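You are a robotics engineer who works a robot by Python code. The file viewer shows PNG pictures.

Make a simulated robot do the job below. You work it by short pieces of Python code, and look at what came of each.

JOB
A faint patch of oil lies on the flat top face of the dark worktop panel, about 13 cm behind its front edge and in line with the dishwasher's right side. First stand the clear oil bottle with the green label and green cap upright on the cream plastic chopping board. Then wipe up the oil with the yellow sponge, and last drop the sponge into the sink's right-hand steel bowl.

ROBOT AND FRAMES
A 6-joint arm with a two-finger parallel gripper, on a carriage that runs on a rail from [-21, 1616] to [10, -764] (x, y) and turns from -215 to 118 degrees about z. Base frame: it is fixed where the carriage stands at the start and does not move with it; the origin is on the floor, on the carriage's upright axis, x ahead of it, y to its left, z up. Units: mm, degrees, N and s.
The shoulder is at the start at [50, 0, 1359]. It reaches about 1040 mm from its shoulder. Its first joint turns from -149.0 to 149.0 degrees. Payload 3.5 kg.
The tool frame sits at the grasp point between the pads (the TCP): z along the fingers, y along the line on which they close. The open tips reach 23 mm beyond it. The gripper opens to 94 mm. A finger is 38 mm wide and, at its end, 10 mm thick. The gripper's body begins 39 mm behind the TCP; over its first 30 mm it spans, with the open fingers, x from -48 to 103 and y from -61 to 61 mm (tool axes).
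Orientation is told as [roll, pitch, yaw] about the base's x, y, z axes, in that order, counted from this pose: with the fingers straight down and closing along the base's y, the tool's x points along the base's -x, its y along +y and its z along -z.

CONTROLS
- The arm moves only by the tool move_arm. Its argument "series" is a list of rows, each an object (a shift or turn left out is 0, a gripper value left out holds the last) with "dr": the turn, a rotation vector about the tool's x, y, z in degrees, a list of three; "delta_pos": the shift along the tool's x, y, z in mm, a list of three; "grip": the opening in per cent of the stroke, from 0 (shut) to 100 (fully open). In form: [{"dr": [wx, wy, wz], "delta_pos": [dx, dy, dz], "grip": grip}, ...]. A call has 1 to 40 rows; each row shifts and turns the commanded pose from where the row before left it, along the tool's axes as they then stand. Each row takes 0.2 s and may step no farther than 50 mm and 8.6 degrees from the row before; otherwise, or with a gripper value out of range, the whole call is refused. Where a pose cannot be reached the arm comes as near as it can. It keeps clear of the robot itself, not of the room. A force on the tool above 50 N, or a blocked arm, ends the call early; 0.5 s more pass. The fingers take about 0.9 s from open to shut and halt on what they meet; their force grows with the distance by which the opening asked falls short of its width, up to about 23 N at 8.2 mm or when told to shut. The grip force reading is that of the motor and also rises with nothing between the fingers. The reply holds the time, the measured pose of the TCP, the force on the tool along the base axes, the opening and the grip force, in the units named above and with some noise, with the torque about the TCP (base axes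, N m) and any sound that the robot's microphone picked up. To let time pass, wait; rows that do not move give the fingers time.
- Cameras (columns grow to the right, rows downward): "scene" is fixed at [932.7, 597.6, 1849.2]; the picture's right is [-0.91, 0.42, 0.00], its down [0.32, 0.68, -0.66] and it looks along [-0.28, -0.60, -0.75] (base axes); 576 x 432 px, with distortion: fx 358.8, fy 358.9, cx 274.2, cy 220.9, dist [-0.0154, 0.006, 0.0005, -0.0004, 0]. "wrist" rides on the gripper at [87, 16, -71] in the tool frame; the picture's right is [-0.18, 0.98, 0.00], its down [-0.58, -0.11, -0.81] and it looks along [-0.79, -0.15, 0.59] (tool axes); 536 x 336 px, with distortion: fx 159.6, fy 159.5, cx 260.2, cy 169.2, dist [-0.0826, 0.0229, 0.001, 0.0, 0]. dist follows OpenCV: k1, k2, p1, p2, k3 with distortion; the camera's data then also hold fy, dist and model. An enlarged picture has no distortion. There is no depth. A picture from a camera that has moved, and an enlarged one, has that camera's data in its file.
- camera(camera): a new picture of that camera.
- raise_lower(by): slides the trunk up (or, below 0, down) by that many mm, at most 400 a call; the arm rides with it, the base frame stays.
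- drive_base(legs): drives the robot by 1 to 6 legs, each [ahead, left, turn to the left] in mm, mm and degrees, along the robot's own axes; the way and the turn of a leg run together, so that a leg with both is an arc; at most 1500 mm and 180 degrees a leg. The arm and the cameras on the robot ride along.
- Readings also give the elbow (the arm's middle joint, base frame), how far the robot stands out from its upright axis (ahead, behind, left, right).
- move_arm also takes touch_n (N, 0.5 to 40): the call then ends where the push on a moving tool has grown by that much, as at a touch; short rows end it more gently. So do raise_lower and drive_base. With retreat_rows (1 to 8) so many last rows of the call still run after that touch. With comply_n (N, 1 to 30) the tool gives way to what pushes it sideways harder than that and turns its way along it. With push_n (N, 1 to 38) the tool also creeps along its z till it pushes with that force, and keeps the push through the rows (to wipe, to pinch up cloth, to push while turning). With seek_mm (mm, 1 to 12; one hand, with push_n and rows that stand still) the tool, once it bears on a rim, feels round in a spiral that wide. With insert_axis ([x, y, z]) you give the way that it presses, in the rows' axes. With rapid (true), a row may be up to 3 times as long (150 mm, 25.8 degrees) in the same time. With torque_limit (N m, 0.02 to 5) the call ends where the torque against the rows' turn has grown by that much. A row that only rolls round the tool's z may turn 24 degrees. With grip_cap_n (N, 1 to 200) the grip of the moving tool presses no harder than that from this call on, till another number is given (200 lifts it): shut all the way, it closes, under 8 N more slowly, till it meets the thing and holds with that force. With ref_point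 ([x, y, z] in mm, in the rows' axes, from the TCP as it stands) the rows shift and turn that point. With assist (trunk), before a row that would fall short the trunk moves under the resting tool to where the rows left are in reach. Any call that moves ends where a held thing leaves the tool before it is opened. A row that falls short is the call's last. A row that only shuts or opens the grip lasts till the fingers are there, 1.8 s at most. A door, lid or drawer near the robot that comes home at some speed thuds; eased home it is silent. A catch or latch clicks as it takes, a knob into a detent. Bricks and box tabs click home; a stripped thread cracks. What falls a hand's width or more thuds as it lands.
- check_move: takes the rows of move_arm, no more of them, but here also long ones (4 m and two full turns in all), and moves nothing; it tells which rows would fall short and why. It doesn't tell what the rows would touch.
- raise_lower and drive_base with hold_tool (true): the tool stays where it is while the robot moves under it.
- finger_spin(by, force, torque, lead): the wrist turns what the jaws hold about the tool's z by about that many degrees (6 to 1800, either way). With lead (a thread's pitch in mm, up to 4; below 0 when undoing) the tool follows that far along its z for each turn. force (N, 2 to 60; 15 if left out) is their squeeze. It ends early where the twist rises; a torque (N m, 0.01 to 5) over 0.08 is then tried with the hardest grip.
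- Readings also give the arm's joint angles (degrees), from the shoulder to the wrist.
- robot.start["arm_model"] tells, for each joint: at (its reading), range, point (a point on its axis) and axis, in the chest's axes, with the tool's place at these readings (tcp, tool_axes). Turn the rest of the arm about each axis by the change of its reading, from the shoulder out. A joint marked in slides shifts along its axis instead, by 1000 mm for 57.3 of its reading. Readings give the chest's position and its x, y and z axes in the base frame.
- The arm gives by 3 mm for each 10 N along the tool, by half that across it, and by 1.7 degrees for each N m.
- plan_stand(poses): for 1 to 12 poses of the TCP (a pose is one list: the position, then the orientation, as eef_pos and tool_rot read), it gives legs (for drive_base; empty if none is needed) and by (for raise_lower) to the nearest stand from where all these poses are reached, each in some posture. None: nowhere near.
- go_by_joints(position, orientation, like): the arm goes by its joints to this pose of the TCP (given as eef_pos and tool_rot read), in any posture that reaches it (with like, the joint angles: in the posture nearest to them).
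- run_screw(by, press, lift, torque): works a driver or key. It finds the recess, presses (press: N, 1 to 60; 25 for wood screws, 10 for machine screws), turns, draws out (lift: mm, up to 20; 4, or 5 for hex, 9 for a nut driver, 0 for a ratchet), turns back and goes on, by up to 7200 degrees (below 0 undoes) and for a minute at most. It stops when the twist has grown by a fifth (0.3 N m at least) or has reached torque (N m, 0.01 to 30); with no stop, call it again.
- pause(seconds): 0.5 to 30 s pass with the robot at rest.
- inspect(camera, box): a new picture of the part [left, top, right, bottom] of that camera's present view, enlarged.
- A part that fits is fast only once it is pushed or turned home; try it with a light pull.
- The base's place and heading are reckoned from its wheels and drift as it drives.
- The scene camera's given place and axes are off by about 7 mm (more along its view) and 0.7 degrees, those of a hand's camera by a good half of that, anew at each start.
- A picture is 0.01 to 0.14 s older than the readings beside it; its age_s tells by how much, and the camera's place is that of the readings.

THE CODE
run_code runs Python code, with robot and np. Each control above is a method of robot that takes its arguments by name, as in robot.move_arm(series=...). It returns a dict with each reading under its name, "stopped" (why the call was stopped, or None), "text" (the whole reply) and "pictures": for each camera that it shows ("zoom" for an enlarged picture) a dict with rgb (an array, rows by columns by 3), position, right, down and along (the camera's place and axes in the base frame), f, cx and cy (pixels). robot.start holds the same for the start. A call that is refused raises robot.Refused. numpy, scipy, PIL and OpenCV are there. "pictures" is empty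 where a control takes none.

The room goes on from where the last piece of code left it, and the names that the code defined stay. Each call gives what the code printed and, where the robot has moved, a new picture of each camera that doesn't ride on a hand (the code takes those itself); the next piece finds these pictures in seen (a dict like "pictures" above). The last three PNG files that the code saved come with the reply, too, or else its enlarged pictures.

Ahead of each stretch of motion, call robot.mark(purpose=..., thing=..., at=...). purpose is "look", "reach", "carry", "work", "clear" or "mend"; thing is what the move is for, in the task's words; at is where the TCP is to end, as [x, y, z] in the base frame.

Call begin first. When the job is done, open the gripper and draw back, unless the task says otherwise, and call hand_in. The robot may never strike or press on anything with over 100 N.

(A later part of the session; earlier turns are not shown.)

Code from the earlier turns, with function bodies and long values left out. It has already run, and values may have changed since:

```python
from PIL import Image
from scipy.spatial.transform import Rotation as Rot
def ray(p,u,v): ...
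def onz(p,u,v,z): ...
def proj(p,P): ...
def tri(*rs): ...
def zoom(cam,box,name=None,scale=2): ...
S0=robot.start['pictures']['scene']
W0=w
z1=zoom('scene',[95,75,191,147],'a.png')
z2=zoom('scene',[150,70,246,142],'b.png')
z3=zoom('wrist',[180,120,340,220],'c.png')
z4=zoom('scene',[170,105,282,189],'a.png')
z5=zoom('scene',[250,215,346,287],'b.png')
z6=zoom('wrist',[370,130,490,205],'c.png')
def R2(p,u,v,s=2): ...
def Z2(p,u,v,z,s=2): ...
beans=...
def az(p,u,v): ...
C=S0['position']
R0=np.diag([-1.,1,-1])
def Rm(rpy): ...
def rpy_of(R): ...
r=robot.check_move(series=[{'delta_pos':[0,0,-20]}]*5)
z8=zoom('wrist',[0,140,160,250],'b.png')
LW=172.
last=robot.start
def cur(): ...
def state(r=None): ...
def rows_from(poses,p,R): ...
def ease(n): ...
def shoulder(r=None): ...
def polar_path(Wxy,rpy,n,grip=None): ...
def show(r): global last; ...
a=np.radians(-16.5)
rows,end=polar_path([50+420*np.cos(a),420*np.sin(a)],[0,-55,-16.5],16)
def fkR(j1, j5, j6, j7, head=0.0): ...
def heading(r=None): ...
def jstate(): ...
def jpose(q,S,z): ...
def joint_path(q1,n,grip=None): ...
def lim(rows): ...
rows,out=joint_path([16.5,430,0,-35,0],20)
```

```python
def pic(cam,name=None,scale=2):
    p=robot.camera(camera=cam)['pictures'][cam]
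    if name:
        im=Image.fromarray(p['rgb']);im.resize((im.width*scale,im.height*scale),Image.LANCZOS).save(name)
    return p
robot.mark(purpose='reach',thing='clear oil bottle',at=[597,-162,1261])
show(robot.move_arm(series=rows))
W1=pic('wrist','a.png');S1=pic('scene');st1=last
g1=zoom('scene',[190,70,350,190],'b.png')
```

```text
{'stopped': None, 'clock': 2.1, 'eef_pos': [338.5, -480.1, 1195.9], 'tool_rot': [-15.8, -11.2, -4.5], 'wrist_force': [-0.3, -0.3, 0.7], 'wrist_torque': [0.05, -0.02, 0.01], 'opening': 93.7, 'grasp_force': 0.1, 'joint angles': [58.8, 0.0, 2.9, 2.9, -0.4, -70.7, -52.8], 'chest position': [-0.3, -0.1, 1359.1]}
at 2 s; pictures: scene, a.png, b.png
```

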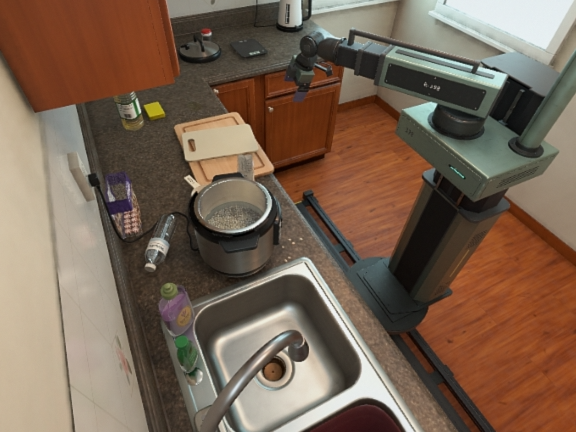

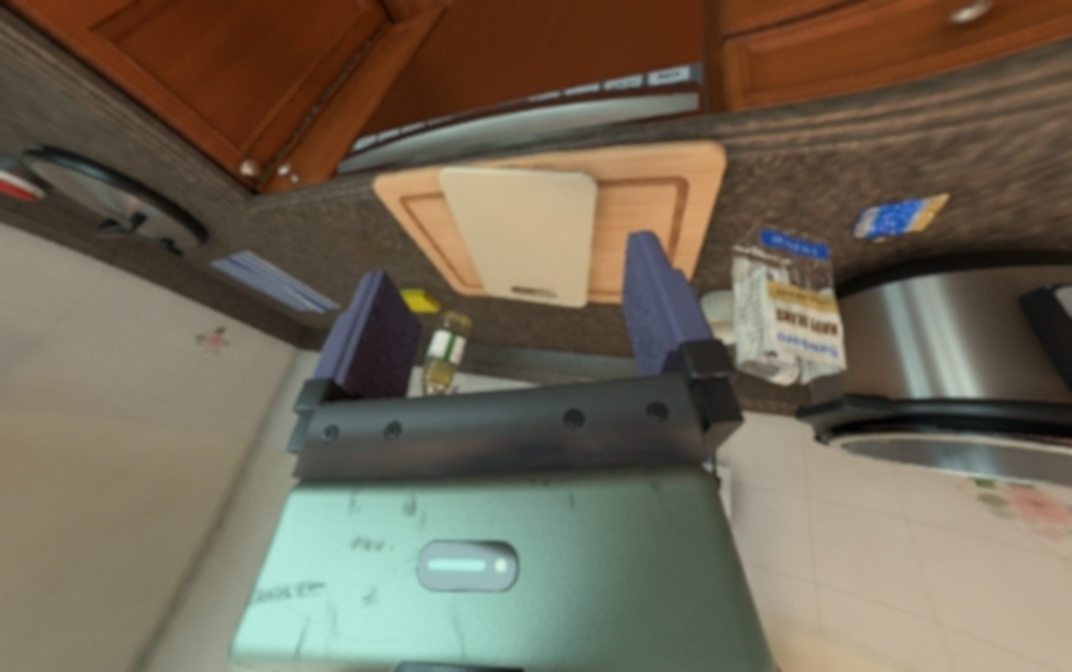

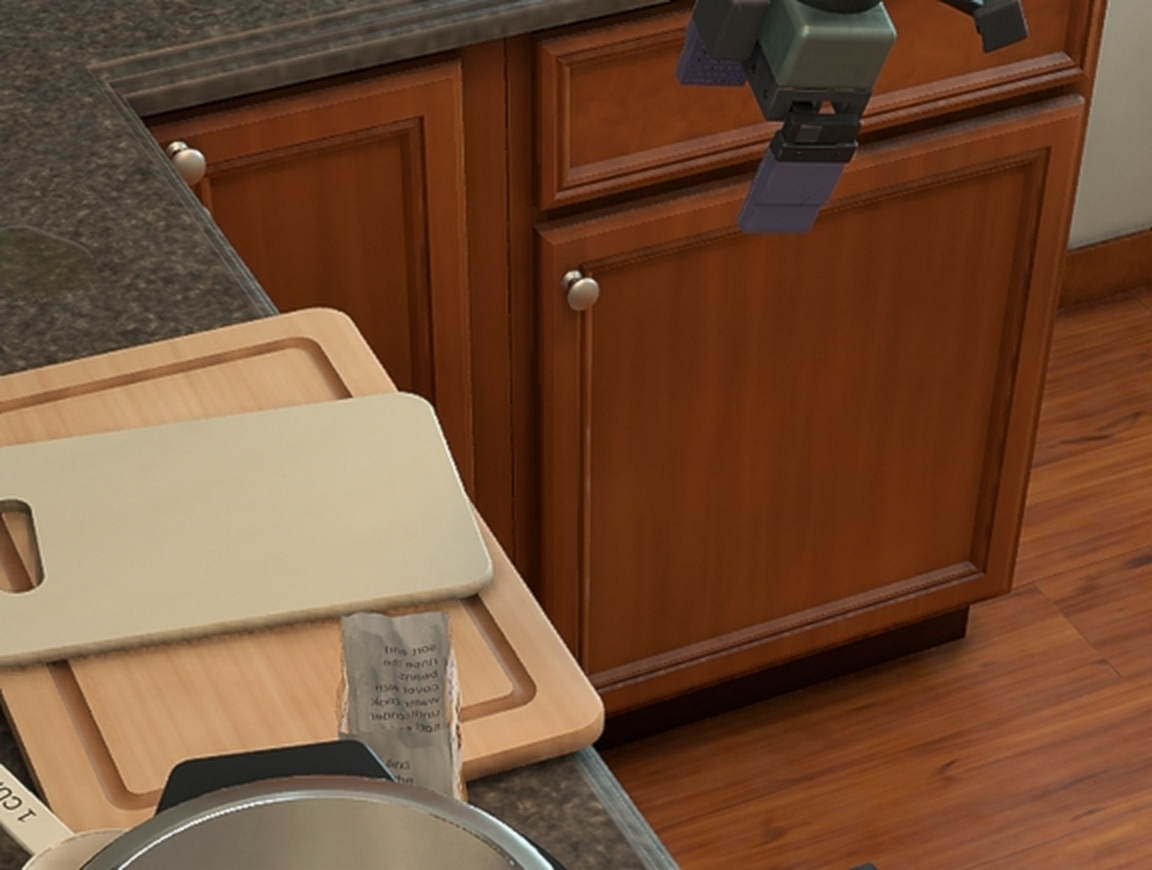

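```python
print(last['text'])
print(out[7][0],rpy_of(out[7][1]))
w1a=zoom('wrist',[180,130,290,200],'a.png')
w1b=zoom('wrist',[180,55,370,175],'b.png')
w1c=zoom('wrist',[100,70,220,145],'c.png')
```

```text
clock: 2.1
eef_pos: [338.5, -480.1, 1195.9]
tool_rot: [-15.8, -11.2, -4.5]
wrist_force: [-0.3, -0.3, 0.7]
wrist_torque: [0.05, -0.02, 0.01]
opening: 93.7
grasp_force: 0.1
joint angles: [58.8, 0.0, 2.9, 2.9, -0.4, -70.7, -52.8]
elbow: [257.4, -342.7, 1360.2]
out of reach, approached as far as the arm can: row 8 (row 8: the arm can't take that pose from this posture; short by 11.0 mm and 1.0 degrees)
joints allow a turn about the tool's z of: [220.0, -120.0]
trunk travel left (down, up): [-884.0, 86.0]
robot x, y, heading: [-4.8, -1.1, 0.1]
stands out: [380.0, 287.0, 1827.0, 976.0]
chest position: [-0.3, -0.1, 1359.1]
chest axes: [[1.0, -0.0001, 0.0003], [0.0001, 1.0, 0.0002], [-0.0003, -0.0002, 1.0]]
[ 349.  -476.8 1197.8] [-16.  -12.2  -4.4]
at 2 s; pictures: a.png, b.png, c.png
```

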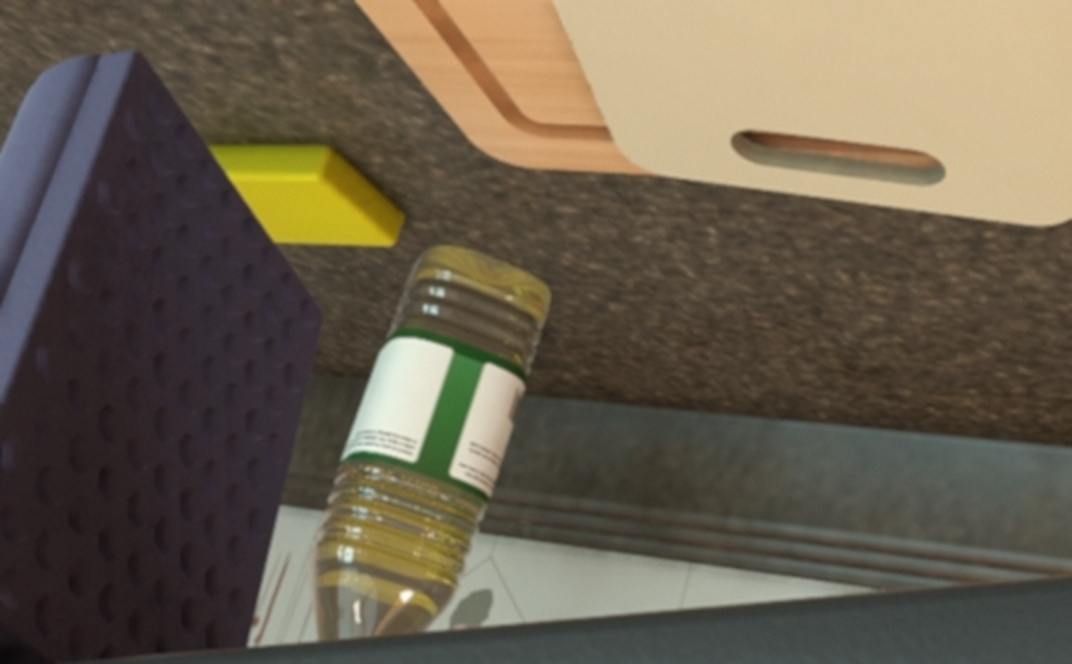

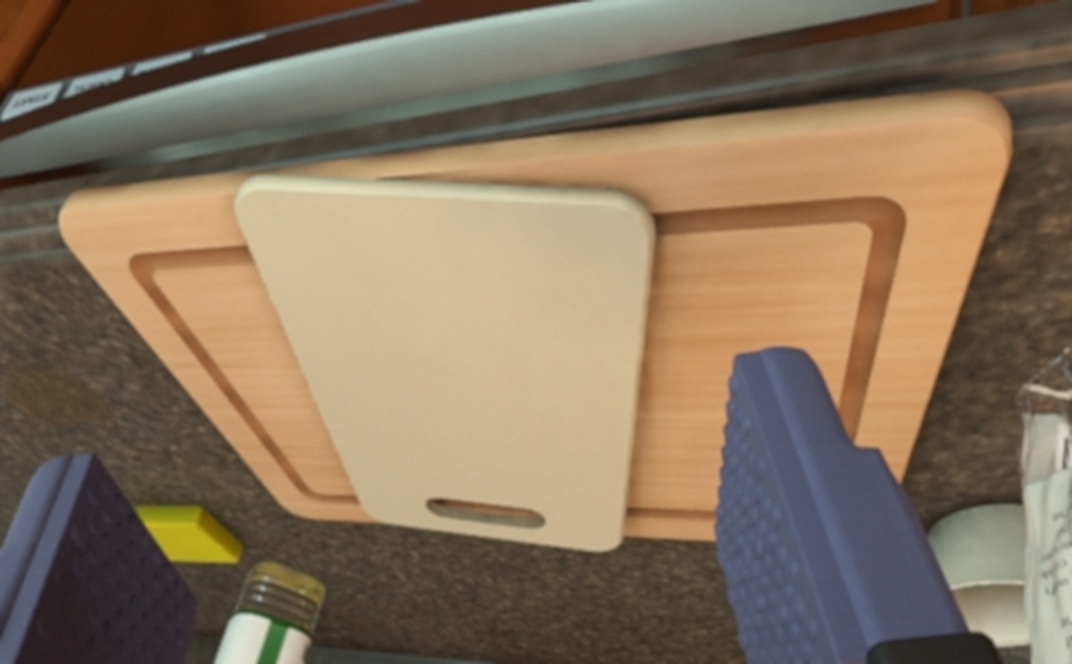

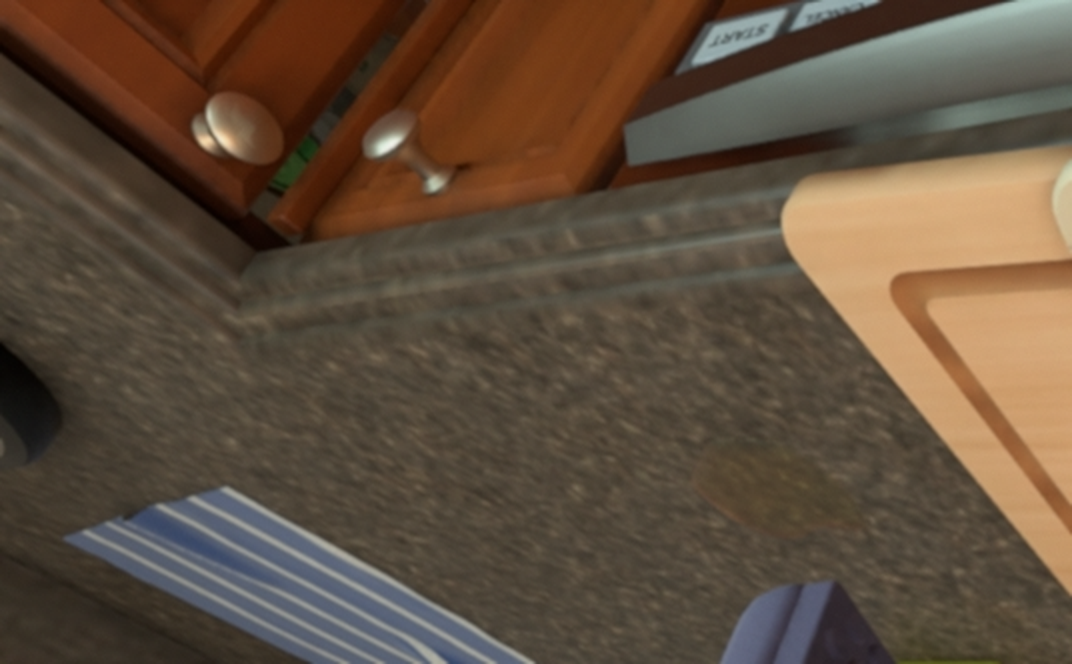

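```python
for n in (10,12,14,16,18,20,24,28):
    rows,out=joint_path([16.5,430,0,-35,0],n)
    print(n,lim(rows),robot.check_move(series=rows)['text'][:150])
print('sponge',tri(R2(z1,657,507),R2(w1a,393,246)),tri(R2(z1,838,462),R2(w1a,320,181)),tri(R2(z1,845,503),R2(w1a,330,146)),tri(R2(z1,665,550),R2(w1a,406,212)))
print('oil',tri(R2(z2,535,435),R2(w1c,778,492)))
print('bag top',tri(R2(z4,770,515),R2(W1,790,380)))
def at_xy(r,xy):
    o,d=r;t=(np.array(xy)-o[:2])@d[:2]/(d[:2]@d[:2]);return o+t*d
for a in [(478,285),(457,355),(415,480),(390,575),(372,635)]: print(at_xy(R2(w1a,*a),[912,-972]))
```

```text
10 (np.float64(58.3), np.float64(6.7)) would fall short: row 4, 5, 6 (row 4: the arm can't take that pose from this posture; short by 19.0 mm and 2.0 degrees; no clear posture reaches the l
12 (np.float64(48.7), np.float64(5.6)) would fall short: row 5 (row 5: the arm can't take that pose from this posture; short by 36.0 mm and 4.0 degrees; another posture of the arm reaches t
14 (np.float64(41.9), np.float64(4.8)) would fall short: row 5 (row 5: the arm can't take that pose from this posture; short by 26.0 mm and 3.0 degrees; no clear posture reaches the last po
16 (np.float64(36.7), np.float64(4.2)) would fall short: row 5, 16 (row 5: the arm can't take that pose from this posture; short by 21.0 mm and 2.0 degrees; no clear posture reaches the las
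18 (np.float64(32.6), np.float64(3.7)) would fall short: row 5, 16 (row 5: the arm can't take that pose from this posture; short by 27.0 mm and 3.0 degrees; another posture of the arm reach
20 (np.float64(29.4), np.float64(3.4)) would fall short: row 5, 16 (row 5: the arm can't take that pose from this posture; short by 23.0 mm and 2.0 degrees; no clear posture reaches the las
24 (np.float64(24.5), np.float64(2.8)) would fall short: row 5, 16 (row 5: the arm can't take that pose from this posture; short by 17.0 mm and 2.0 degrees; no clear posture reaches the las
28 (np.float64(21.0), np.float64(2.4)) would fall short: row 5, 16 (row 5: the arm can't take that pose from this posture; short by 14.0 mm and 1.0 degrees; no clear posture reaches the las
sponge (array([ 836.6, -935.5,  943.1]), [8.226320385865174, 8.22632038586506]) (array([ 767. , -934.6,  944.9]), [8.012602710750704, 8.012602710750718]) (array([ 767.7, -937.9,  924.5]), [8.777059388814378, 8.777059388814788]) (array([ 837.8, -936.9,  922.3]), [9.690293044885417, 9.690293044885578])
oil (array([ 618.3, -973.2,  922.4]), [8.837959026493733, 8.837959026493786])
bag top (array([ 615.4, -295.9, 1109.4]), [6.988154242863421, 6.988154242863406])
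[ 934.2 -941.8  908.2]
[ 935.1 -940.5  955.1]
[ 935.2 -940.2 1035.4]
[ 937.3 -937.  1091.9]
[ 938.  -936.  1126.6]
at 2 s; pictures: scene
```

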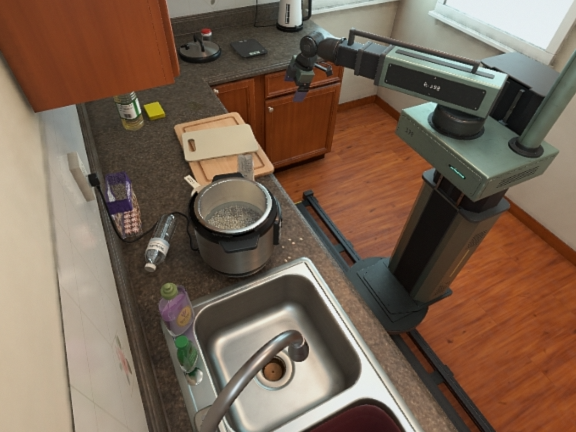

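```python
def ck(rows): return robot.check_move(series=rows)['text'][:130]
print('zero',ck([{'delta_pos':[0,0,0]}]*20))
p,R=state()
for d in ([5,0,0],[0,5,0],[3,3,0],[10,10,0]):
    print(d,ck([{'delta_pos':list(map(float,R.T@np.array(d)))}]*20))
rows,out=joint_path([16.5,430,0,-35,0],16)
for dz in (-3,-2,-1,-.5,0,.5,1,2,3):
    o2=[(a+np.array([0,0,dz]),b,c) for a,b,c in out]
    print(dz,ck(rows_from(o2,p,R)))
print(robot.check_move(series=rows))
```

```text
zero every row is in reach
[5, 0, 0] would fall short: row 5 (row 5: the arm can't take that pose from this posture; short by 6.0 mm and 0.0 degrees; no clear posture 
[0, 5, 0] would fall short: row 5 (row 5: the arm can't take that pose from this posture; short by 7.0 mm and 0.0 degrees; no clear posture 
[3, 3, 0] would fall short: row 5 (row 5: the arm can't take that pose from this posture; short by 6.0 mm and 0.0 degrees; no clear posture 
[10, 10, 0] would fall short: row 5, 16 (row 5: the arm can't take that pose from this posture; short by 15.0 mm and 0.0 degrees; no clear pos
-3 would fall short: row 1, 5, 14 (row 1: the arm can't take that pose from this posture; short by 7.0 mm and 1.0 degrees; no clear p
-2 would fall short: row 2, 5, 14 (row 2: the arm can't take that pose from this posture; short by 16.0 mm and 2.0 degrees; no clear 
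-1 would fall short: row 3 (row 3: the arm can't take that pose from this posture; short by 11.0 mm and 1.0 degrees; no clear posture
-0.5 would fall short: row 3 (row 3: the arm can't take that pose from this posture; short by 11.0 mm and 1.0 degrees; no clear posture
0 would fall short: row 5, 16 (row 5: the arm can't take that pose from this posture; short by 21.0 mm and 2.0 degrees; no clear pos
0.5 would fall short: row 5, 14 (row 5: the arm can't take that pose from this posture; short by 11.0 mm and 1.0 degrees; another post
1 every row is in reach
2 every row is in reach
3 would fall short: row 16 (row 16: the arm can't take that pose from this posture; short by 12.0 mm and 1.0 degrees; another postur
{'stopped': None, 'text': "would fall short: row 5, 16 (row 5: the arm can't take that pose from this posture; short by 21.0 mm and 2.0 degrees; no clear posture reaches the last pose from here; with assist the robot looks for a place from which the rows are in reach)", 'would fall short': "row 5, 16 (row 5: the arm can't take that pose from this posture; short by 21.0 mm and 2.0 degrees; no clear posture reaches the last pose from here; with assist the robot looks for a place from which the rows are in reach)", 'pictures': {}}
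at 2 s; pictures: scene
```

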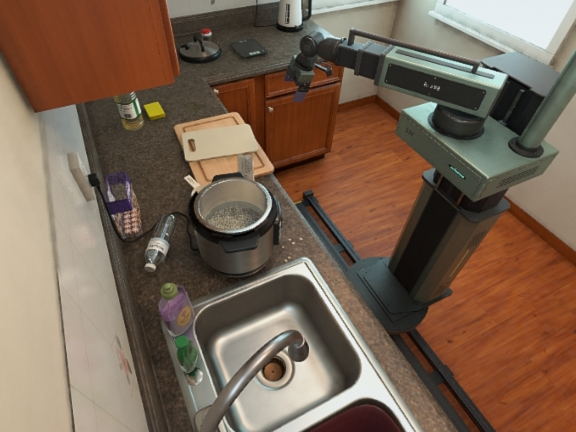

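```python
import time
def ok(rows): return 'every row' in robot.check_move(series=rows)['text']
def shifted(out,a,b):
    p,R=state()
    P=np.array([p]+[o[0] for o in out]);s=np.cumsum(np.linalg.norm(np.diff(P,axis=0),axis=1));s=s/max(s[-1],1e-6)
    return rows_from([(o[0]+np.array([0,0,a+(b-a)*t]),)+tuple(o[1:]) for o,t in zip(out,s)],p,R)
t=time.time()
G=np.arange(-1,4.1,.5)
for a in G: print(a,''.join('#' if ok(shifted(out,a,b)) else '.' for b in G))
print(time.time()-t)
```

```text
-1.0 ...........
-0.5 ...........
0.0 ...........
0.5 ......##...
1.0 ....####...
1.5 .#######...
2.0 .#######...
2.5 ########...
3.0 ########...
3.5 ...........
4.0 ...........
14.623722076416016
at 2 s; pictures: scene
```

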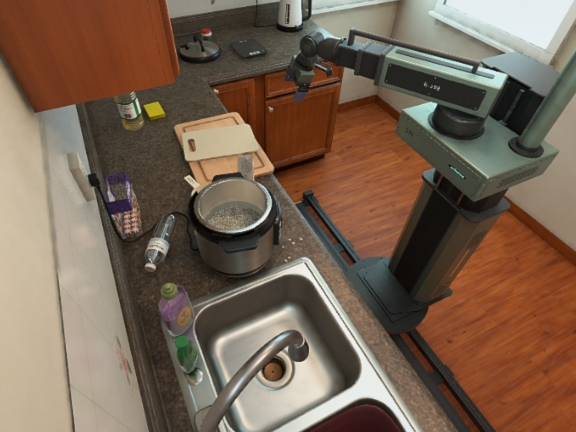

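```python
def best(G,f):
    v=[f(g) for g in G];runs=[];i=0
    while i<len(v):
        if v[i]:
            j=i
            while j+1<len(v) and v[j+1]: j+=1
            runs.append((j-i,G[i],G[j]));i=j+1
        else: i+=1
    if not runs: return None
    r=max(runs);return (r[1]+r[2])/2,r[2]-r[1]
def tune(out):
    G=np.arange(-4,4.1,.5)
    c=best(G,lambda g:ok(shifted(out,g,g)))
    if c is None:
        a=0;c2=best(np.arange(-8,8.1,.5),lambda g:ok(shifted(out,0,g)))
        if c2 is None: raise RuntimeError(ck(shifted(out,0,0)))
    else:
        a=c[0];c2=best(a+G*1.25,lambda g:ok(shifted(out,a,g)))
    b=c2[0];c3=best(a+G,lambda g:ok(shifted(out,g,b)));a=c3[0]
    rows=shifted(out,a,b);print('tuned',c3,c2,lim(rows),ok(rows));return rows
rows=tune(out)
robot.mark(purpose='reach',thing='clear oil bottle',at=[597,-162,1261])
show(robot.move_arm(series=rows));print(last['text'])
W2=pic('wrist','a.png');S2=pic('scene');st2=last
g2=zoom('scene',[170,90,298,186],'b.png')
```

```text
tuned (np.float64(2.0), np.float64(1.5)) (np.float64(1.125), np.float64(2.5)) (np.float64(36.7), np.float64(4.2)) True
{'stopped': None, 'clock': 4.2, 'eef_pos': [485.0, -362.2, 1219.1], 'tool_rot': [-19.1, -29.9, -5.1], 'wrist_force': [0.1, -0.2, -0.1], 'wrist_torque': [-0.04, 0.02, -0.01], 'opening': 93.7, 'grasp_force': 0.0, 'joint angles': [39.9, 0.0, 1.9, 1.9, 0.0, -55.0, -29.6], 'chest position': [-0.0, 0.1, 1359.1]}
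clock: 4.2
eef_pos: [485.0, -362.2, 1219.1]
tool_rot: [-19.1, -29.9, -5.1]
wrist_force: [0.1, -0.2, -0.1]
wrist_torque: [-0.04, 0.02, -0.01]
opening: 93.7
grasp_force: 0.0
joint angles: [39.9, 0.0, 1.9, 1.9, 0.0, -55.0, -29.6]
elbow: [330.1, -236.1, 1361.2]
out of reach, approached as far as the arm can: row 8 (row 8: the arm can't take that pose from this posture; short by 24.0 mm and 3.0 degrees)
joints allow a turn about the tool's z of: [200.0, -140.0]
trunk travel left (down, up): [-884.0, 86.0]
robot x, y, heading: [-4.8, -1.1, 0.1]
stands out: [524.0, 287.0, 1827.0, 976.0]
chest position: [-0.0, 0.1, 1359.1]
chest axes: [[1.0, 0.0, 0.0], [0.0, 1.0, 0.0], [0.0, 0.0, 1.0]]
at 4 s; pictures: scene, a.png, b.png
```

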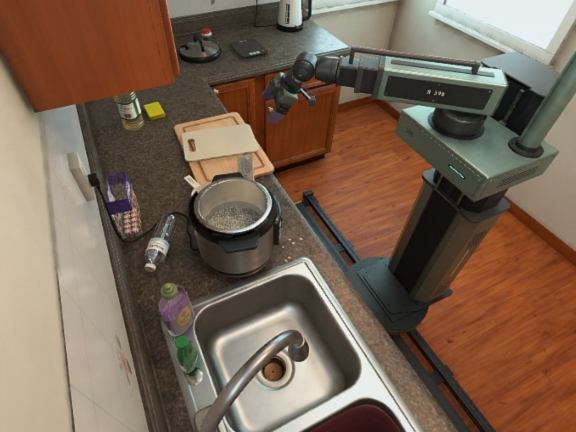

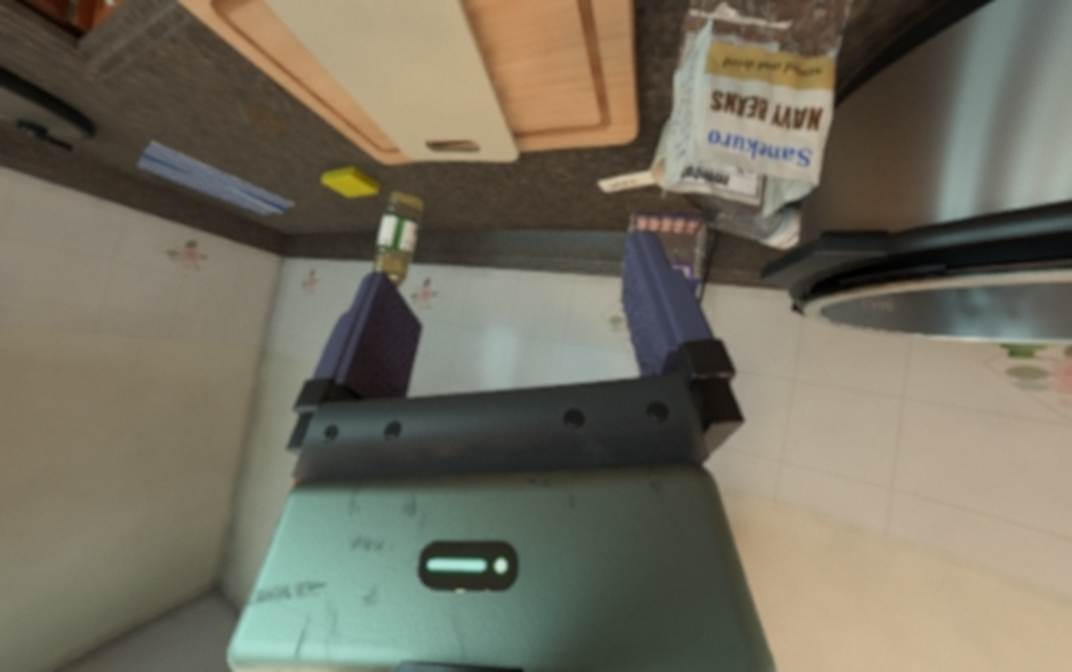

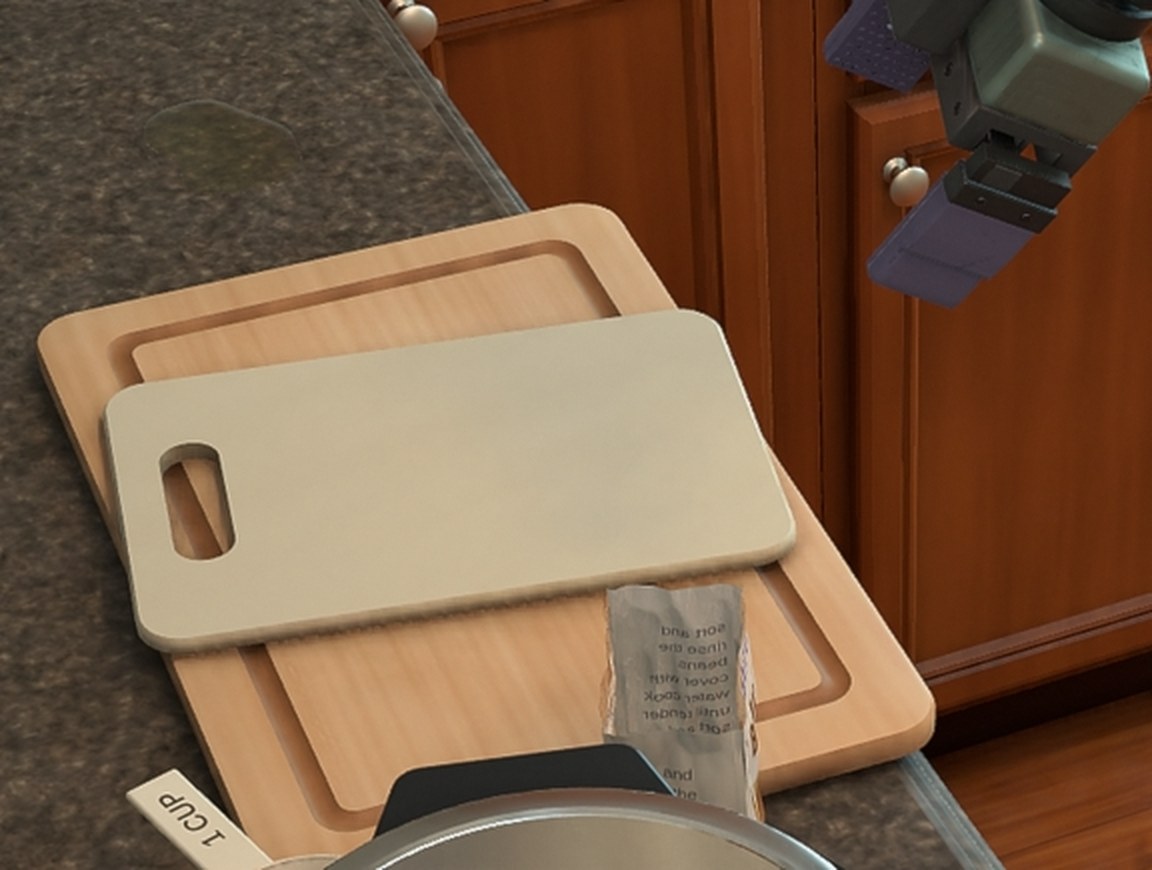

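```python
w2a=zoom('wrist',[115,45,275,145],'a.png')
w2b=zoom('wrist',[150,0,330,112],'b.png')
```

```text
at 4 s; pictures: a.png, b.png
```

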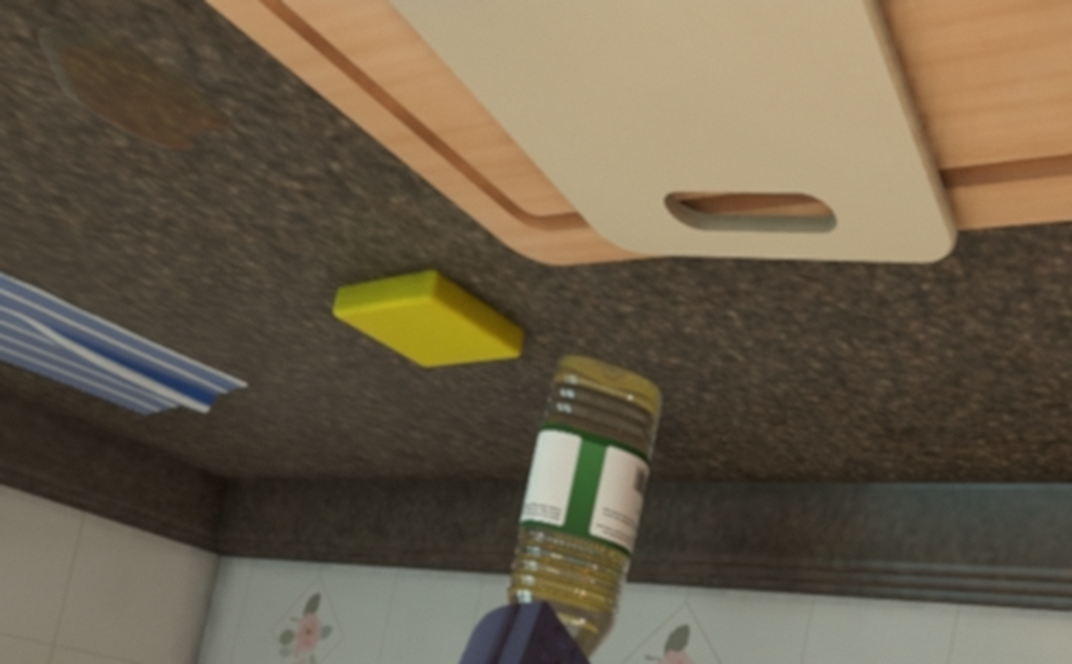

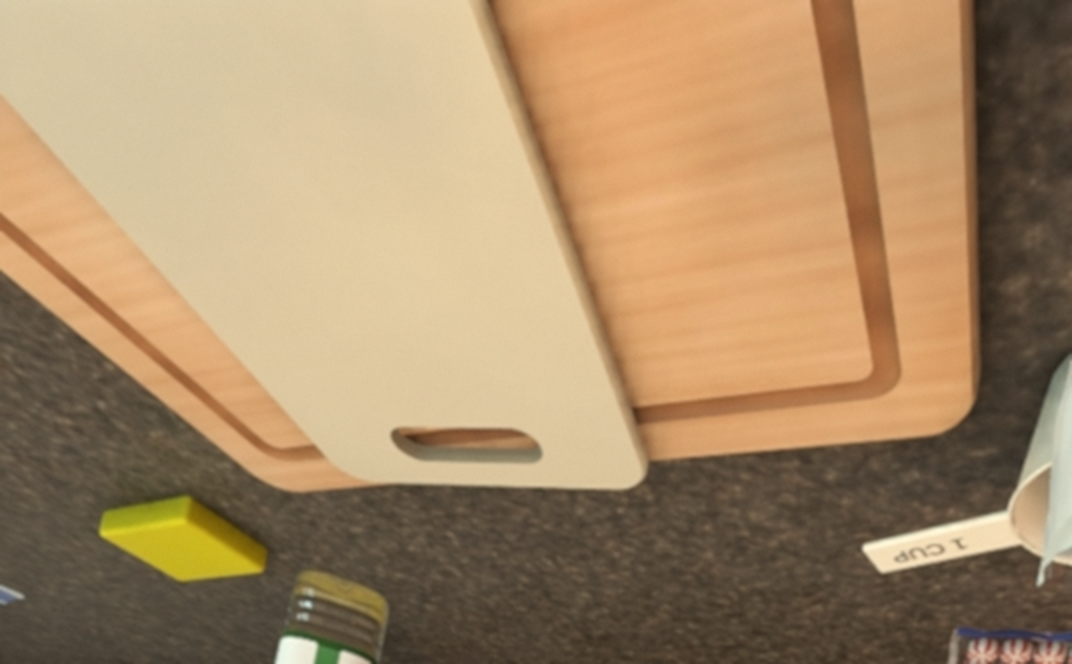

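```python
from scipy.optimize import least_squares
def adj(p,x,dP=None):
    M=np.array([p['right'],p['down'],p['along']]).T
    M2=M@Rot.from_rotvec(x[3:6],degrees=True).as_matrix()
    q=dict(p);q['position']=np.array(p['position'])+M@x[:3]+(0 if dP is None else dP);q['right'],q['down'],q['along']=M2.T;return q
OBS={}
def ob(n,*l): OBS.setdefault(n,[]).extend(l)
for i,(a,b) in enumerate(beans):
    if i in (0,3,5): ob('bean%d'%i,('s',z5,a),('w0',z6,b))
ob('sp_bl',('s',z1,(657,507)),('w1',w1a,(393,246)),('w2',w2a,(520,357)))
ob('sp_fl',('s',z1,(838,462)),('w1',w1a,(320,181)),('w2',w2a,(430,298)))
ob('sp_fr',('s',z1,(755,324)),('w2',w2a,(332,314)))
ob('sp_br',('s',z1,(580,367)),('w2',w2a,(424,367)))
ob('sp_fl0',('s',z1,(845,503)),('w1',w1a,(330,146)),('w2',w2a,(436,270)))
ob('sp_bl0',('s',z1,(665,550)),('w1',w1a,(406,212)),('w2',w2a,(524,330)))
ob('oil',('s',z2,(535,435)),('w1',w1c,(778,492)),('w2',w2a,(128,88)))
ob('hole',('s',z4,(225,418)),('w1',w1a,(838,157)),('w2',w2a,(750,212)))
ob('gr_fr',('s',z4,(645,138)),('w0',z3,(250,378)),('w1',w1c,(928,303)))
ob('gr_br',('s',z4,(152,243)),('w1',w1a,(530,120)),('w2',w2a,(530,214)))
ob('gr_fl',('s',z4,(938,627)),('w1',w1b,(870,227)))
ob('gr_bl',('s',z4,(390,769)),('w2',w2b,(869,378)))
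ob('cup1',('s',z4,(198,724)),('w2',w2b,(863,548)))
ob('cup2',('s',z4,(143,752)),('w2',w2b,(883,573)))
ob('knob',('s',z2,(794,275)),('w0',z8,(820,131)),('w1',w1c,(245,128)))
ob('lab1',('s',z1,(452,336)),('w1',w1a,(449,472)),('w2',w2a,(589,532)))
ob('lab2',('s',z1,(502,503)),('w1',w1a,(485,363)),('w2',w2a,(607,446)))
KN=[('s',g2,st2,(0,56,23),(911,292)),('s',g2,st2,(0,-47,23),(866,76)),('s',g1,st1,(0,56,23),(774,233)),('w1',w1a,st1,(19,-47,23),(135,50)),('w1',w1a,st1,(-19,-47,23),(322,312))]
DRIVEN=set()
def bundle():
    global XS,XW,PT,DR
    names=list(OBS);views=sorted({o[0] for n in names for o in OBS[n] if o[0]!='s'})
    P0=np.array([tri(*[R2(p,*uv) for _,p,uv in OBS[n]])[0] for n in names])
    nv=len(views)
    def cam(x,k,p):
        if k=='s': return adj(p,x[:6])
        i=views.index(k);return adj(p,x[6:12]+x[15+6*i:21+6*i],x[12:15] if k in DRIVEN else None)
    def res(x):
        P=x[15+6*nv:].reshape(-1,3)
        r=[x[:6]/[6,6,10,.6,.6,.6],x[6:12]/[3,3,4,.4,.4,.4],x[12:15]/[4,10,.5],(x[15:15+6*nv].reshape(-1,6)/[1,1,1,.1,.1,.1]).ravel()]
        for n,Q in zip(names,P):
            for k,p,uv in OBS[n]:
                s=(p['f']*(.001 if k=='s' else .002))*(3 if n=='oil' else 1)
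                r.append((proj(cam(x,k,p),Q)-((np.array(uv)+.5)/2-.5))/s)
        for k,p,st,t,uv in KN:
            pp,RR=state(st);Q=pp+RR@np.array(t);D=np.linalg.norm(Q-p['position'])
            if st.get('driven'): Q=Q+x[12:15]
            r.append((proj(cam(x,k,p),Q)-((np.array(uv)+.5)/2-.5))/(p['f']*2/D))
        return np.concatenate(r)
    s=least_squares(res,np.r_[np.zeros(15+6*nv),P0.ravel()],loss='soft_l1')
    XS,XW,DR=s.x[:6],s.x[6:12],s.x[12:15];PT=dict(zip(names,s.x[15+6*nv:].reshape(-1,3)))
    print('cost',s.cost,len(s.fun),'XS',XS.round(2).tolist(),'XW',XW.round(2).tolist(),'drift',DR)
    for n in names: print(n,PT[n])
bundle()
zz=adj(z1,XS);wa=adj(w1a,XW);wb=adj(w2a,XW)
def mid(p,a,b):
    o,d=R2(p,*a);_,e=R2(p,*b);m=d+e;return o,m/np.linalg.norm(m)
def tri2(*rs): return tri(*[(np.r_[o[:2],0],np.r_[d[:2],0]/np.hypot(*d[:2])) for o,d in rs])
print('bottle',tri2(mid(zz,(232,312),(500,265)),mid(wa,(342,458),(490,500)),mid(wb,(520,523),(631,555))))
```

```text
cost 7.046308192042179 145 XS [0.87, 1.49, -2.25, -0.42, 0.37, -0.57] XW [2.76, -3.37, -5.58, -0.07, 0.08, -0.15] drift [ 0. -0.  0.]
bean0 [529.6 -30.  913.6]
bean3 [599.5 -25.  913.3]
bean5 [614.5  26.3 913. ]
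sp_bl [ 835.7 -928.2  933.4]
sp_fl [ 765.6 -928.9  934.4]
sp_fr [  772.1 -1041.8   933.6]
sp_br [  842.  -1039.6   932.9]
sp_fl0 [ 766.8 -931.8  914. ]
sp_bl0 [ 836.8 -930.6  912.4]
oil [ 614.9 -968.7  911.7]
hole [ 722.3 -637.4  938.7]
gr_fr [ 495.6 -770.4  932. ]
gr_br [ 714.2 -780.7  929.8]
gr_fl [ 508.5 -411.5  930.1]
gr_bl [ 724.8 -419.1  930.3]
cup1 [ 788.8 -425.6  970.4]
cup2 [ 810.8 -418.4  971.4]
knob [  443.8 -1179.1   835.9]
lab1 [ 889.6 -885.4 1040.3]
lab2 [ 890.3 -886.2  973.8]
bottle (array([ 911.1, -919.7,    0. ]), [0.14652810709523933, 0.4400690718845226, 0.537951275330272])
at 4 s; pictures: none, as the robot has not moved
```

```python
robot.mark(purpose='reach',thing='clear oil bottle',at=[494,-1062,1219])
show(robot.drive_base(legs=[[9,-700,0]]));print(last['text'])
W3=pic('wrist','a.png');st3=dict(last);st3['driven']=True
g3=zoom('scene',[180,0,276,72],'b.png')
```

```text
{'stopped': None, 'clock': 8.2, 'eef_pos': [492.9, -1064.7, 1218.9], 'tool_rot': [-19.1, -29.9, -5.1], 'wrist_force': [0.5, -0.9, -0.9], 'wrist_torque': [0.01, 0.01, -0.04], 'opening': 93.7, 'grasp_force': 0.0, 'joint angles': [39.9, 0.0, 1.9, 1.9, 0.1, -55.0, -29.8], 'chest position': [8.7, -701.0, 1359.4]}
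clock: 8.2
eef_pos: [492.9, -1064.7, 1218.9]
tool_rot: [-19.1, -29.9, -5.1]
wrist_force: [0.5, -0.9, -0.9]
wrist_torque: [0.01, 0.01, -0.04]
opening: 93.7
grasp_force: 0.0
joint angles: [39.9, 0.0, 1.9, 1.9, 0.1, -55.0, -29.8]
elbow: [338.7, -937.8, 1359.4]
trunk travel left (down, up): [-884.0, 86.0]
robot x, y, heading: [7.6, -699.1, -0.3]
stands out: [524.0, 287.0, 2527.0, 427.0]
chest position: [8.7, -701.0, 1359.4]
chest axes: [[1.0, -0.0005, -0.0001], [0.0005, 1.0, 0.0003], [0.0001, -0.0003, 1.0]]
at 8 s; pictures: scene, a.png, b.png
```

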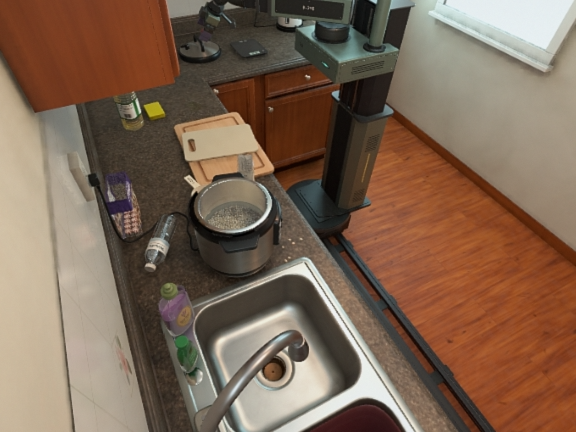

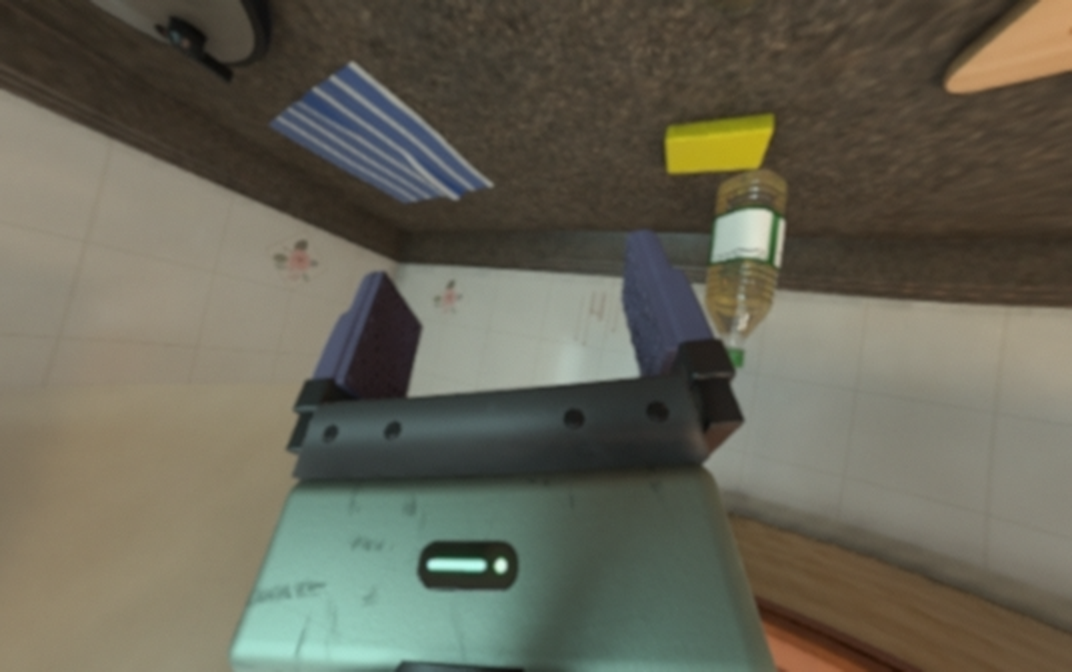

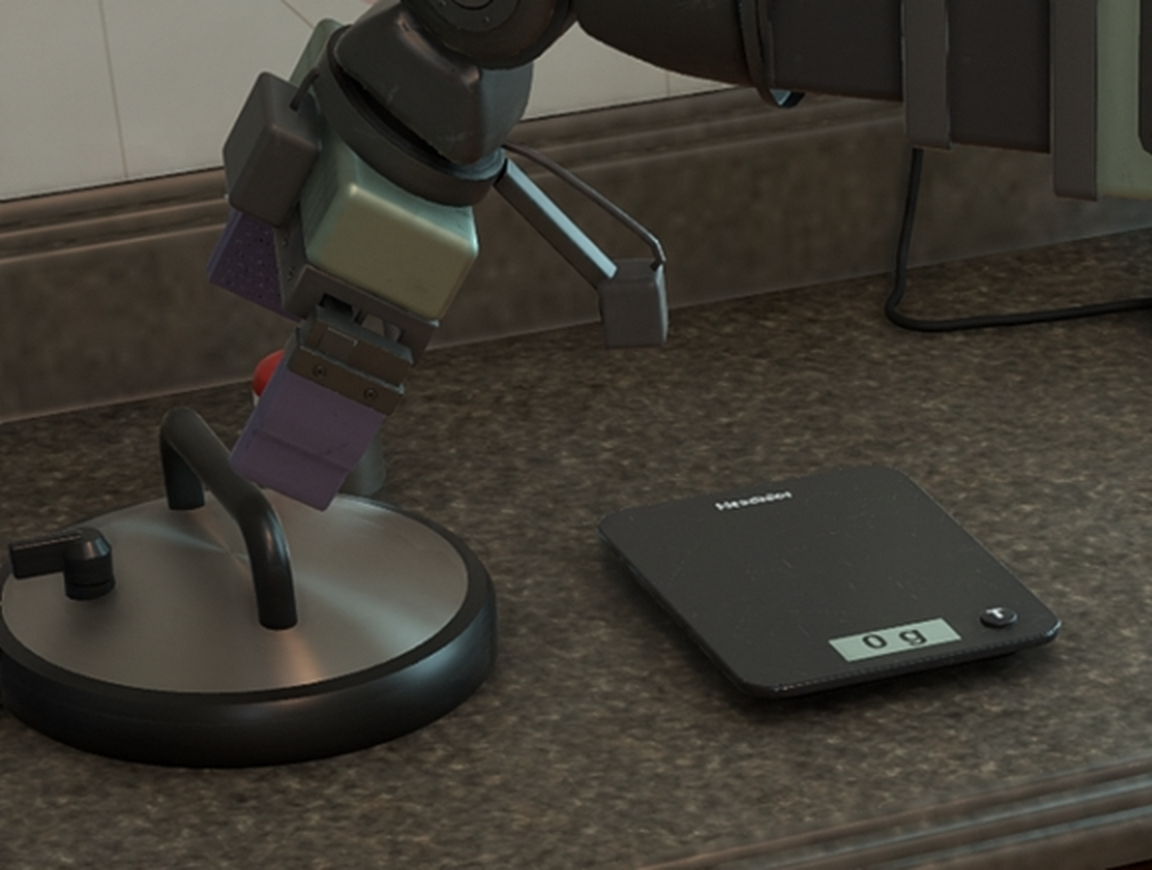

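```python
w3a=zoom('wrist',[300,50,450,144],'a.png')
w3b=zoom('wrist',[320,125,425,191],'b.png')
w3c=zoom('wrist',[356,224,536,336],'c.png')
```

```text
at 8 s; pictures: a.png, b.png, c.png
```

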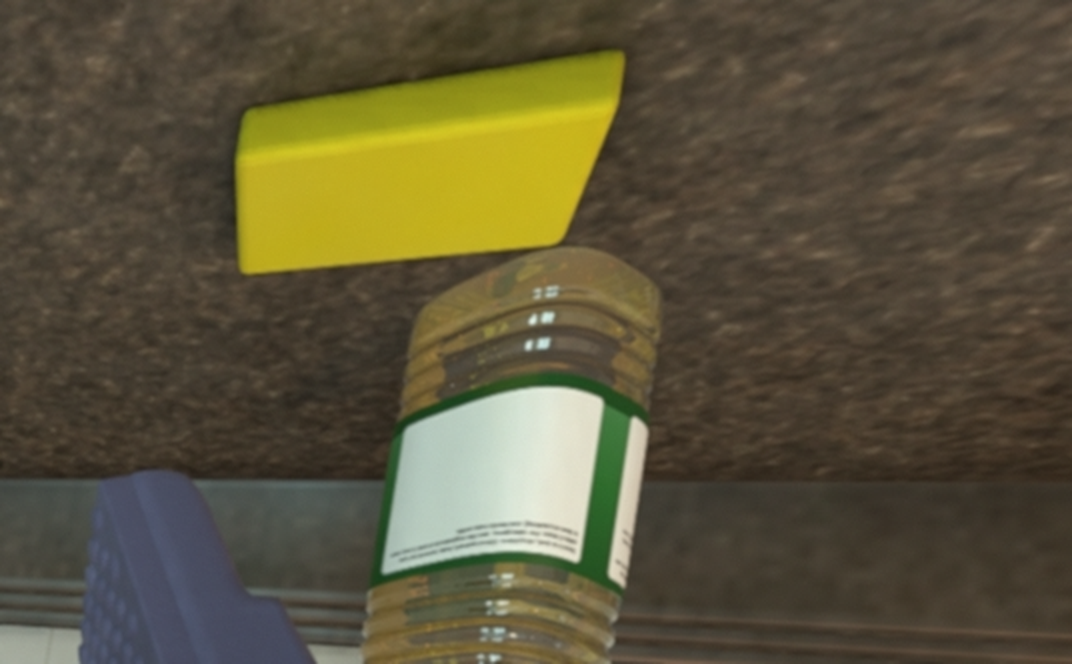

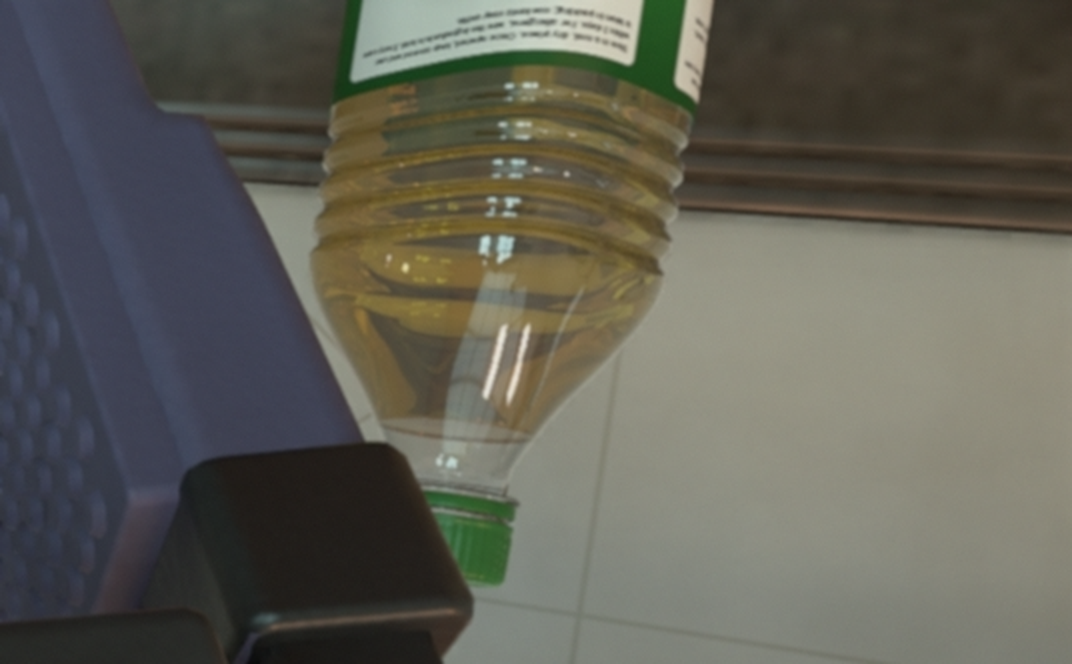

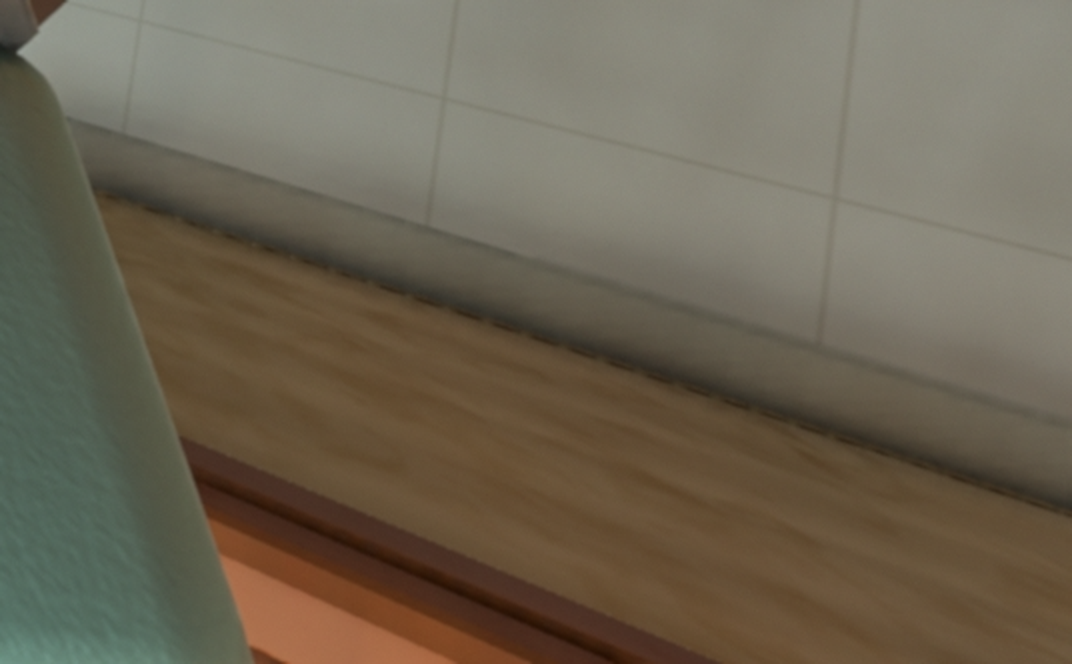

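```python
DRIVEN.add('w3')
ob('sp_fr',('w3',w3a,(236,163)));ob('sp_br',('w3',w3a,(241,274)));ob('sp_bl',('w3',w3a,(562,243)));ob('sp_fl',('w3',w3a,(619,105)));ob('sp_fl0',('w3',w3a,(625,51)))
ob('lab1',('w3',w3a,(610,578)));ob('lab2',('w3',w3a,(632,417)))
ob('lab3',('w3',w3a,(580,562)),('w1',w1a,(414,461)),('w2',w2a,(562,524)),('s',z1,(485,308)))
ob('lab4',('w3',w3a,(603,399)),('w1',w1a,(453,348)),('w2',w2a,(581,436)),('s',z1,(534,472)))
KN+=[('s',g3,st3,(0,56,23),(278,489))]
bundle()
wc=adj(w3b,XW,DR);wd=adj(w3a,XW,DR);zz=adj(z1,XS);wa=adj(w1a,XW);wb=adj(w2a,XW)
sil=[(zz,(232,312),(500,265)),(wa,(342,458),(490,500)),(wb,(520,523),(631,555)),(wd,(370,588),(625,597))]
B,e=tri2(*[mid(*s) for s in sil]);print('bottle',B,e)
for p,a,b in sil:
    A_,B_=at_xy(R2(p,*a),B[:2]),at_xy(R2(p,*b),B[:2]);d=mid(p,a,b)[1]
    print('view az',np.degrees(np.arctan2(d[1],d[0])),'width',np.linalg.norm((A_-B_)[:2]))
for a in [(503,585),(513,522),(518,502),(508,485),(530,440),(600,360),(662,275),(310,262),(383,428)]:
    Q=at_xy(R2(wc,*a),B[:2]);print(a,'r',np.linalg.norm(Q[:2]-B[:2]).round(1),'z',Q[2].round(1))
we=adj(w3c,XW,DR)
def onx(r,x): o,d=r;return o+d*(x-o[0])/d[0]
print([onx(R2(we,*a),1112) for a in [(100,192),(1060,510)]],[onx(R2(we,*a),800) for a in [(185,437),(715,660)]])
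zl=967
pts=[Z2(zz,*a,zl)[:2]-B[:2] for a in [(305,510),(340,533),(400,545),(450,547),(490,530),(520,508),(545,483),(558,462)]]+[Z2(wd,*a,zl)[:2]-B[:2] for a in [(648,412),(620,391),(590,377),(550,371),(510,376),(470,389),(430,406),(398,423)]]
for q in pts: print(np.degrees(np.arctan2(q[1],q[0])).round(),np.hypot(*q).round(1),end=' | ')
```

```text
cost 9.45013980967462 183 XS [0.64, 2.04, -1.43, -0.39, 0.37, -0.52] XW [3.12, -3.49, -5.99, -0.08, -0.0, -0.17] drift [ 1.5  1.3 -0. ]
bean0 [529.7 -30.5 913.2]
bean3 [599.6 -25.6 912.9]
bean5 [614.6  25.6 912.5]
sp_bl [ 834.9 -928.8  933.5]
sp_fl [ 766.1 -931.9  933.3]
sp_fr [  771.6 -1042.5   934.5]
sp_br [  840.7 -1038.9   933.7]
sp_fl0 [ 766.4 -932.6  914.6]
sp_bl0 [ 836.2 -931.2  912.9]
oil [ 614.3 -969.3  912.1]
hole [ 722.  -637.8  939. ]
gr_fr [ 495.3 -770.8  932.1]
gr_br [ 713.8 -781.2  930.1]
gr_fl [ 508.3 -411.7  930.2]
gr_bl [ 724.6 -419.3  930.5]
cup1 [ 788.6 -425.9  970.6]
cup2 [ 810.6 -418.7  971.7]
knob [  443.  -1179.9   836.3]
lab1 [ 888.9 -885.6 1041.5]
lab2 [ 889.5 -886.4  974.5]
lab3 [ 875.  -899.2 1041.1]
lab4 [ 875.5 -899.9  973.9]
bottle [ 910.7 -920.7    0. ] [0.06543595058326446, 0.7038348534726424, 0.5144379320833536, 0.2352723094221716]
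view az -90.8482984802693 width 91.66542054695663
view az -36.04625331353232 width 84.24717525031254
view az -48.92054378499178 width 81.6102931188828
view az 9.553631196633646 width 90.30222273797618
(503, 585) r 17.5 z 1186.7
(513, 522) r 17.5 z 1168.0
(518, 502) r 17.9 z 1161.9
(508, 485) r 14.9 z 1157.3
(530, 440) r 18.4 z 1143.3
(600, 360) r 31.7 z 1118.2
(662, 275) r 42.5 z 1092.7
(310, 262) r 44.7 z 1094.5
(383, 428) r 18.1 z 1144.4
[array([1112. , -842.7, 1448.3]), array([1112. , -449.7, 1448.1])] [array([ 800. , -878.4, 1426.3]), array([ 800. , -748.6, 1426.8])]
-2.0 45.1 | 27.0 40.4 | 63.0 39.3 | 88.0 43.8 | 110.0 41.0 | 133.0 39.0 | 158.0 41.2 | 176.0 45.4 | 103.0 43.3 | 135.0 39.2 | 160.0 42.0 | 180.0 44.8 | -164.0 43.5 | -143.0 40.0 | -116.0 40.2 | -93.0 45.8 |
at 8 s; pictures: none, as the robot has not moved
```

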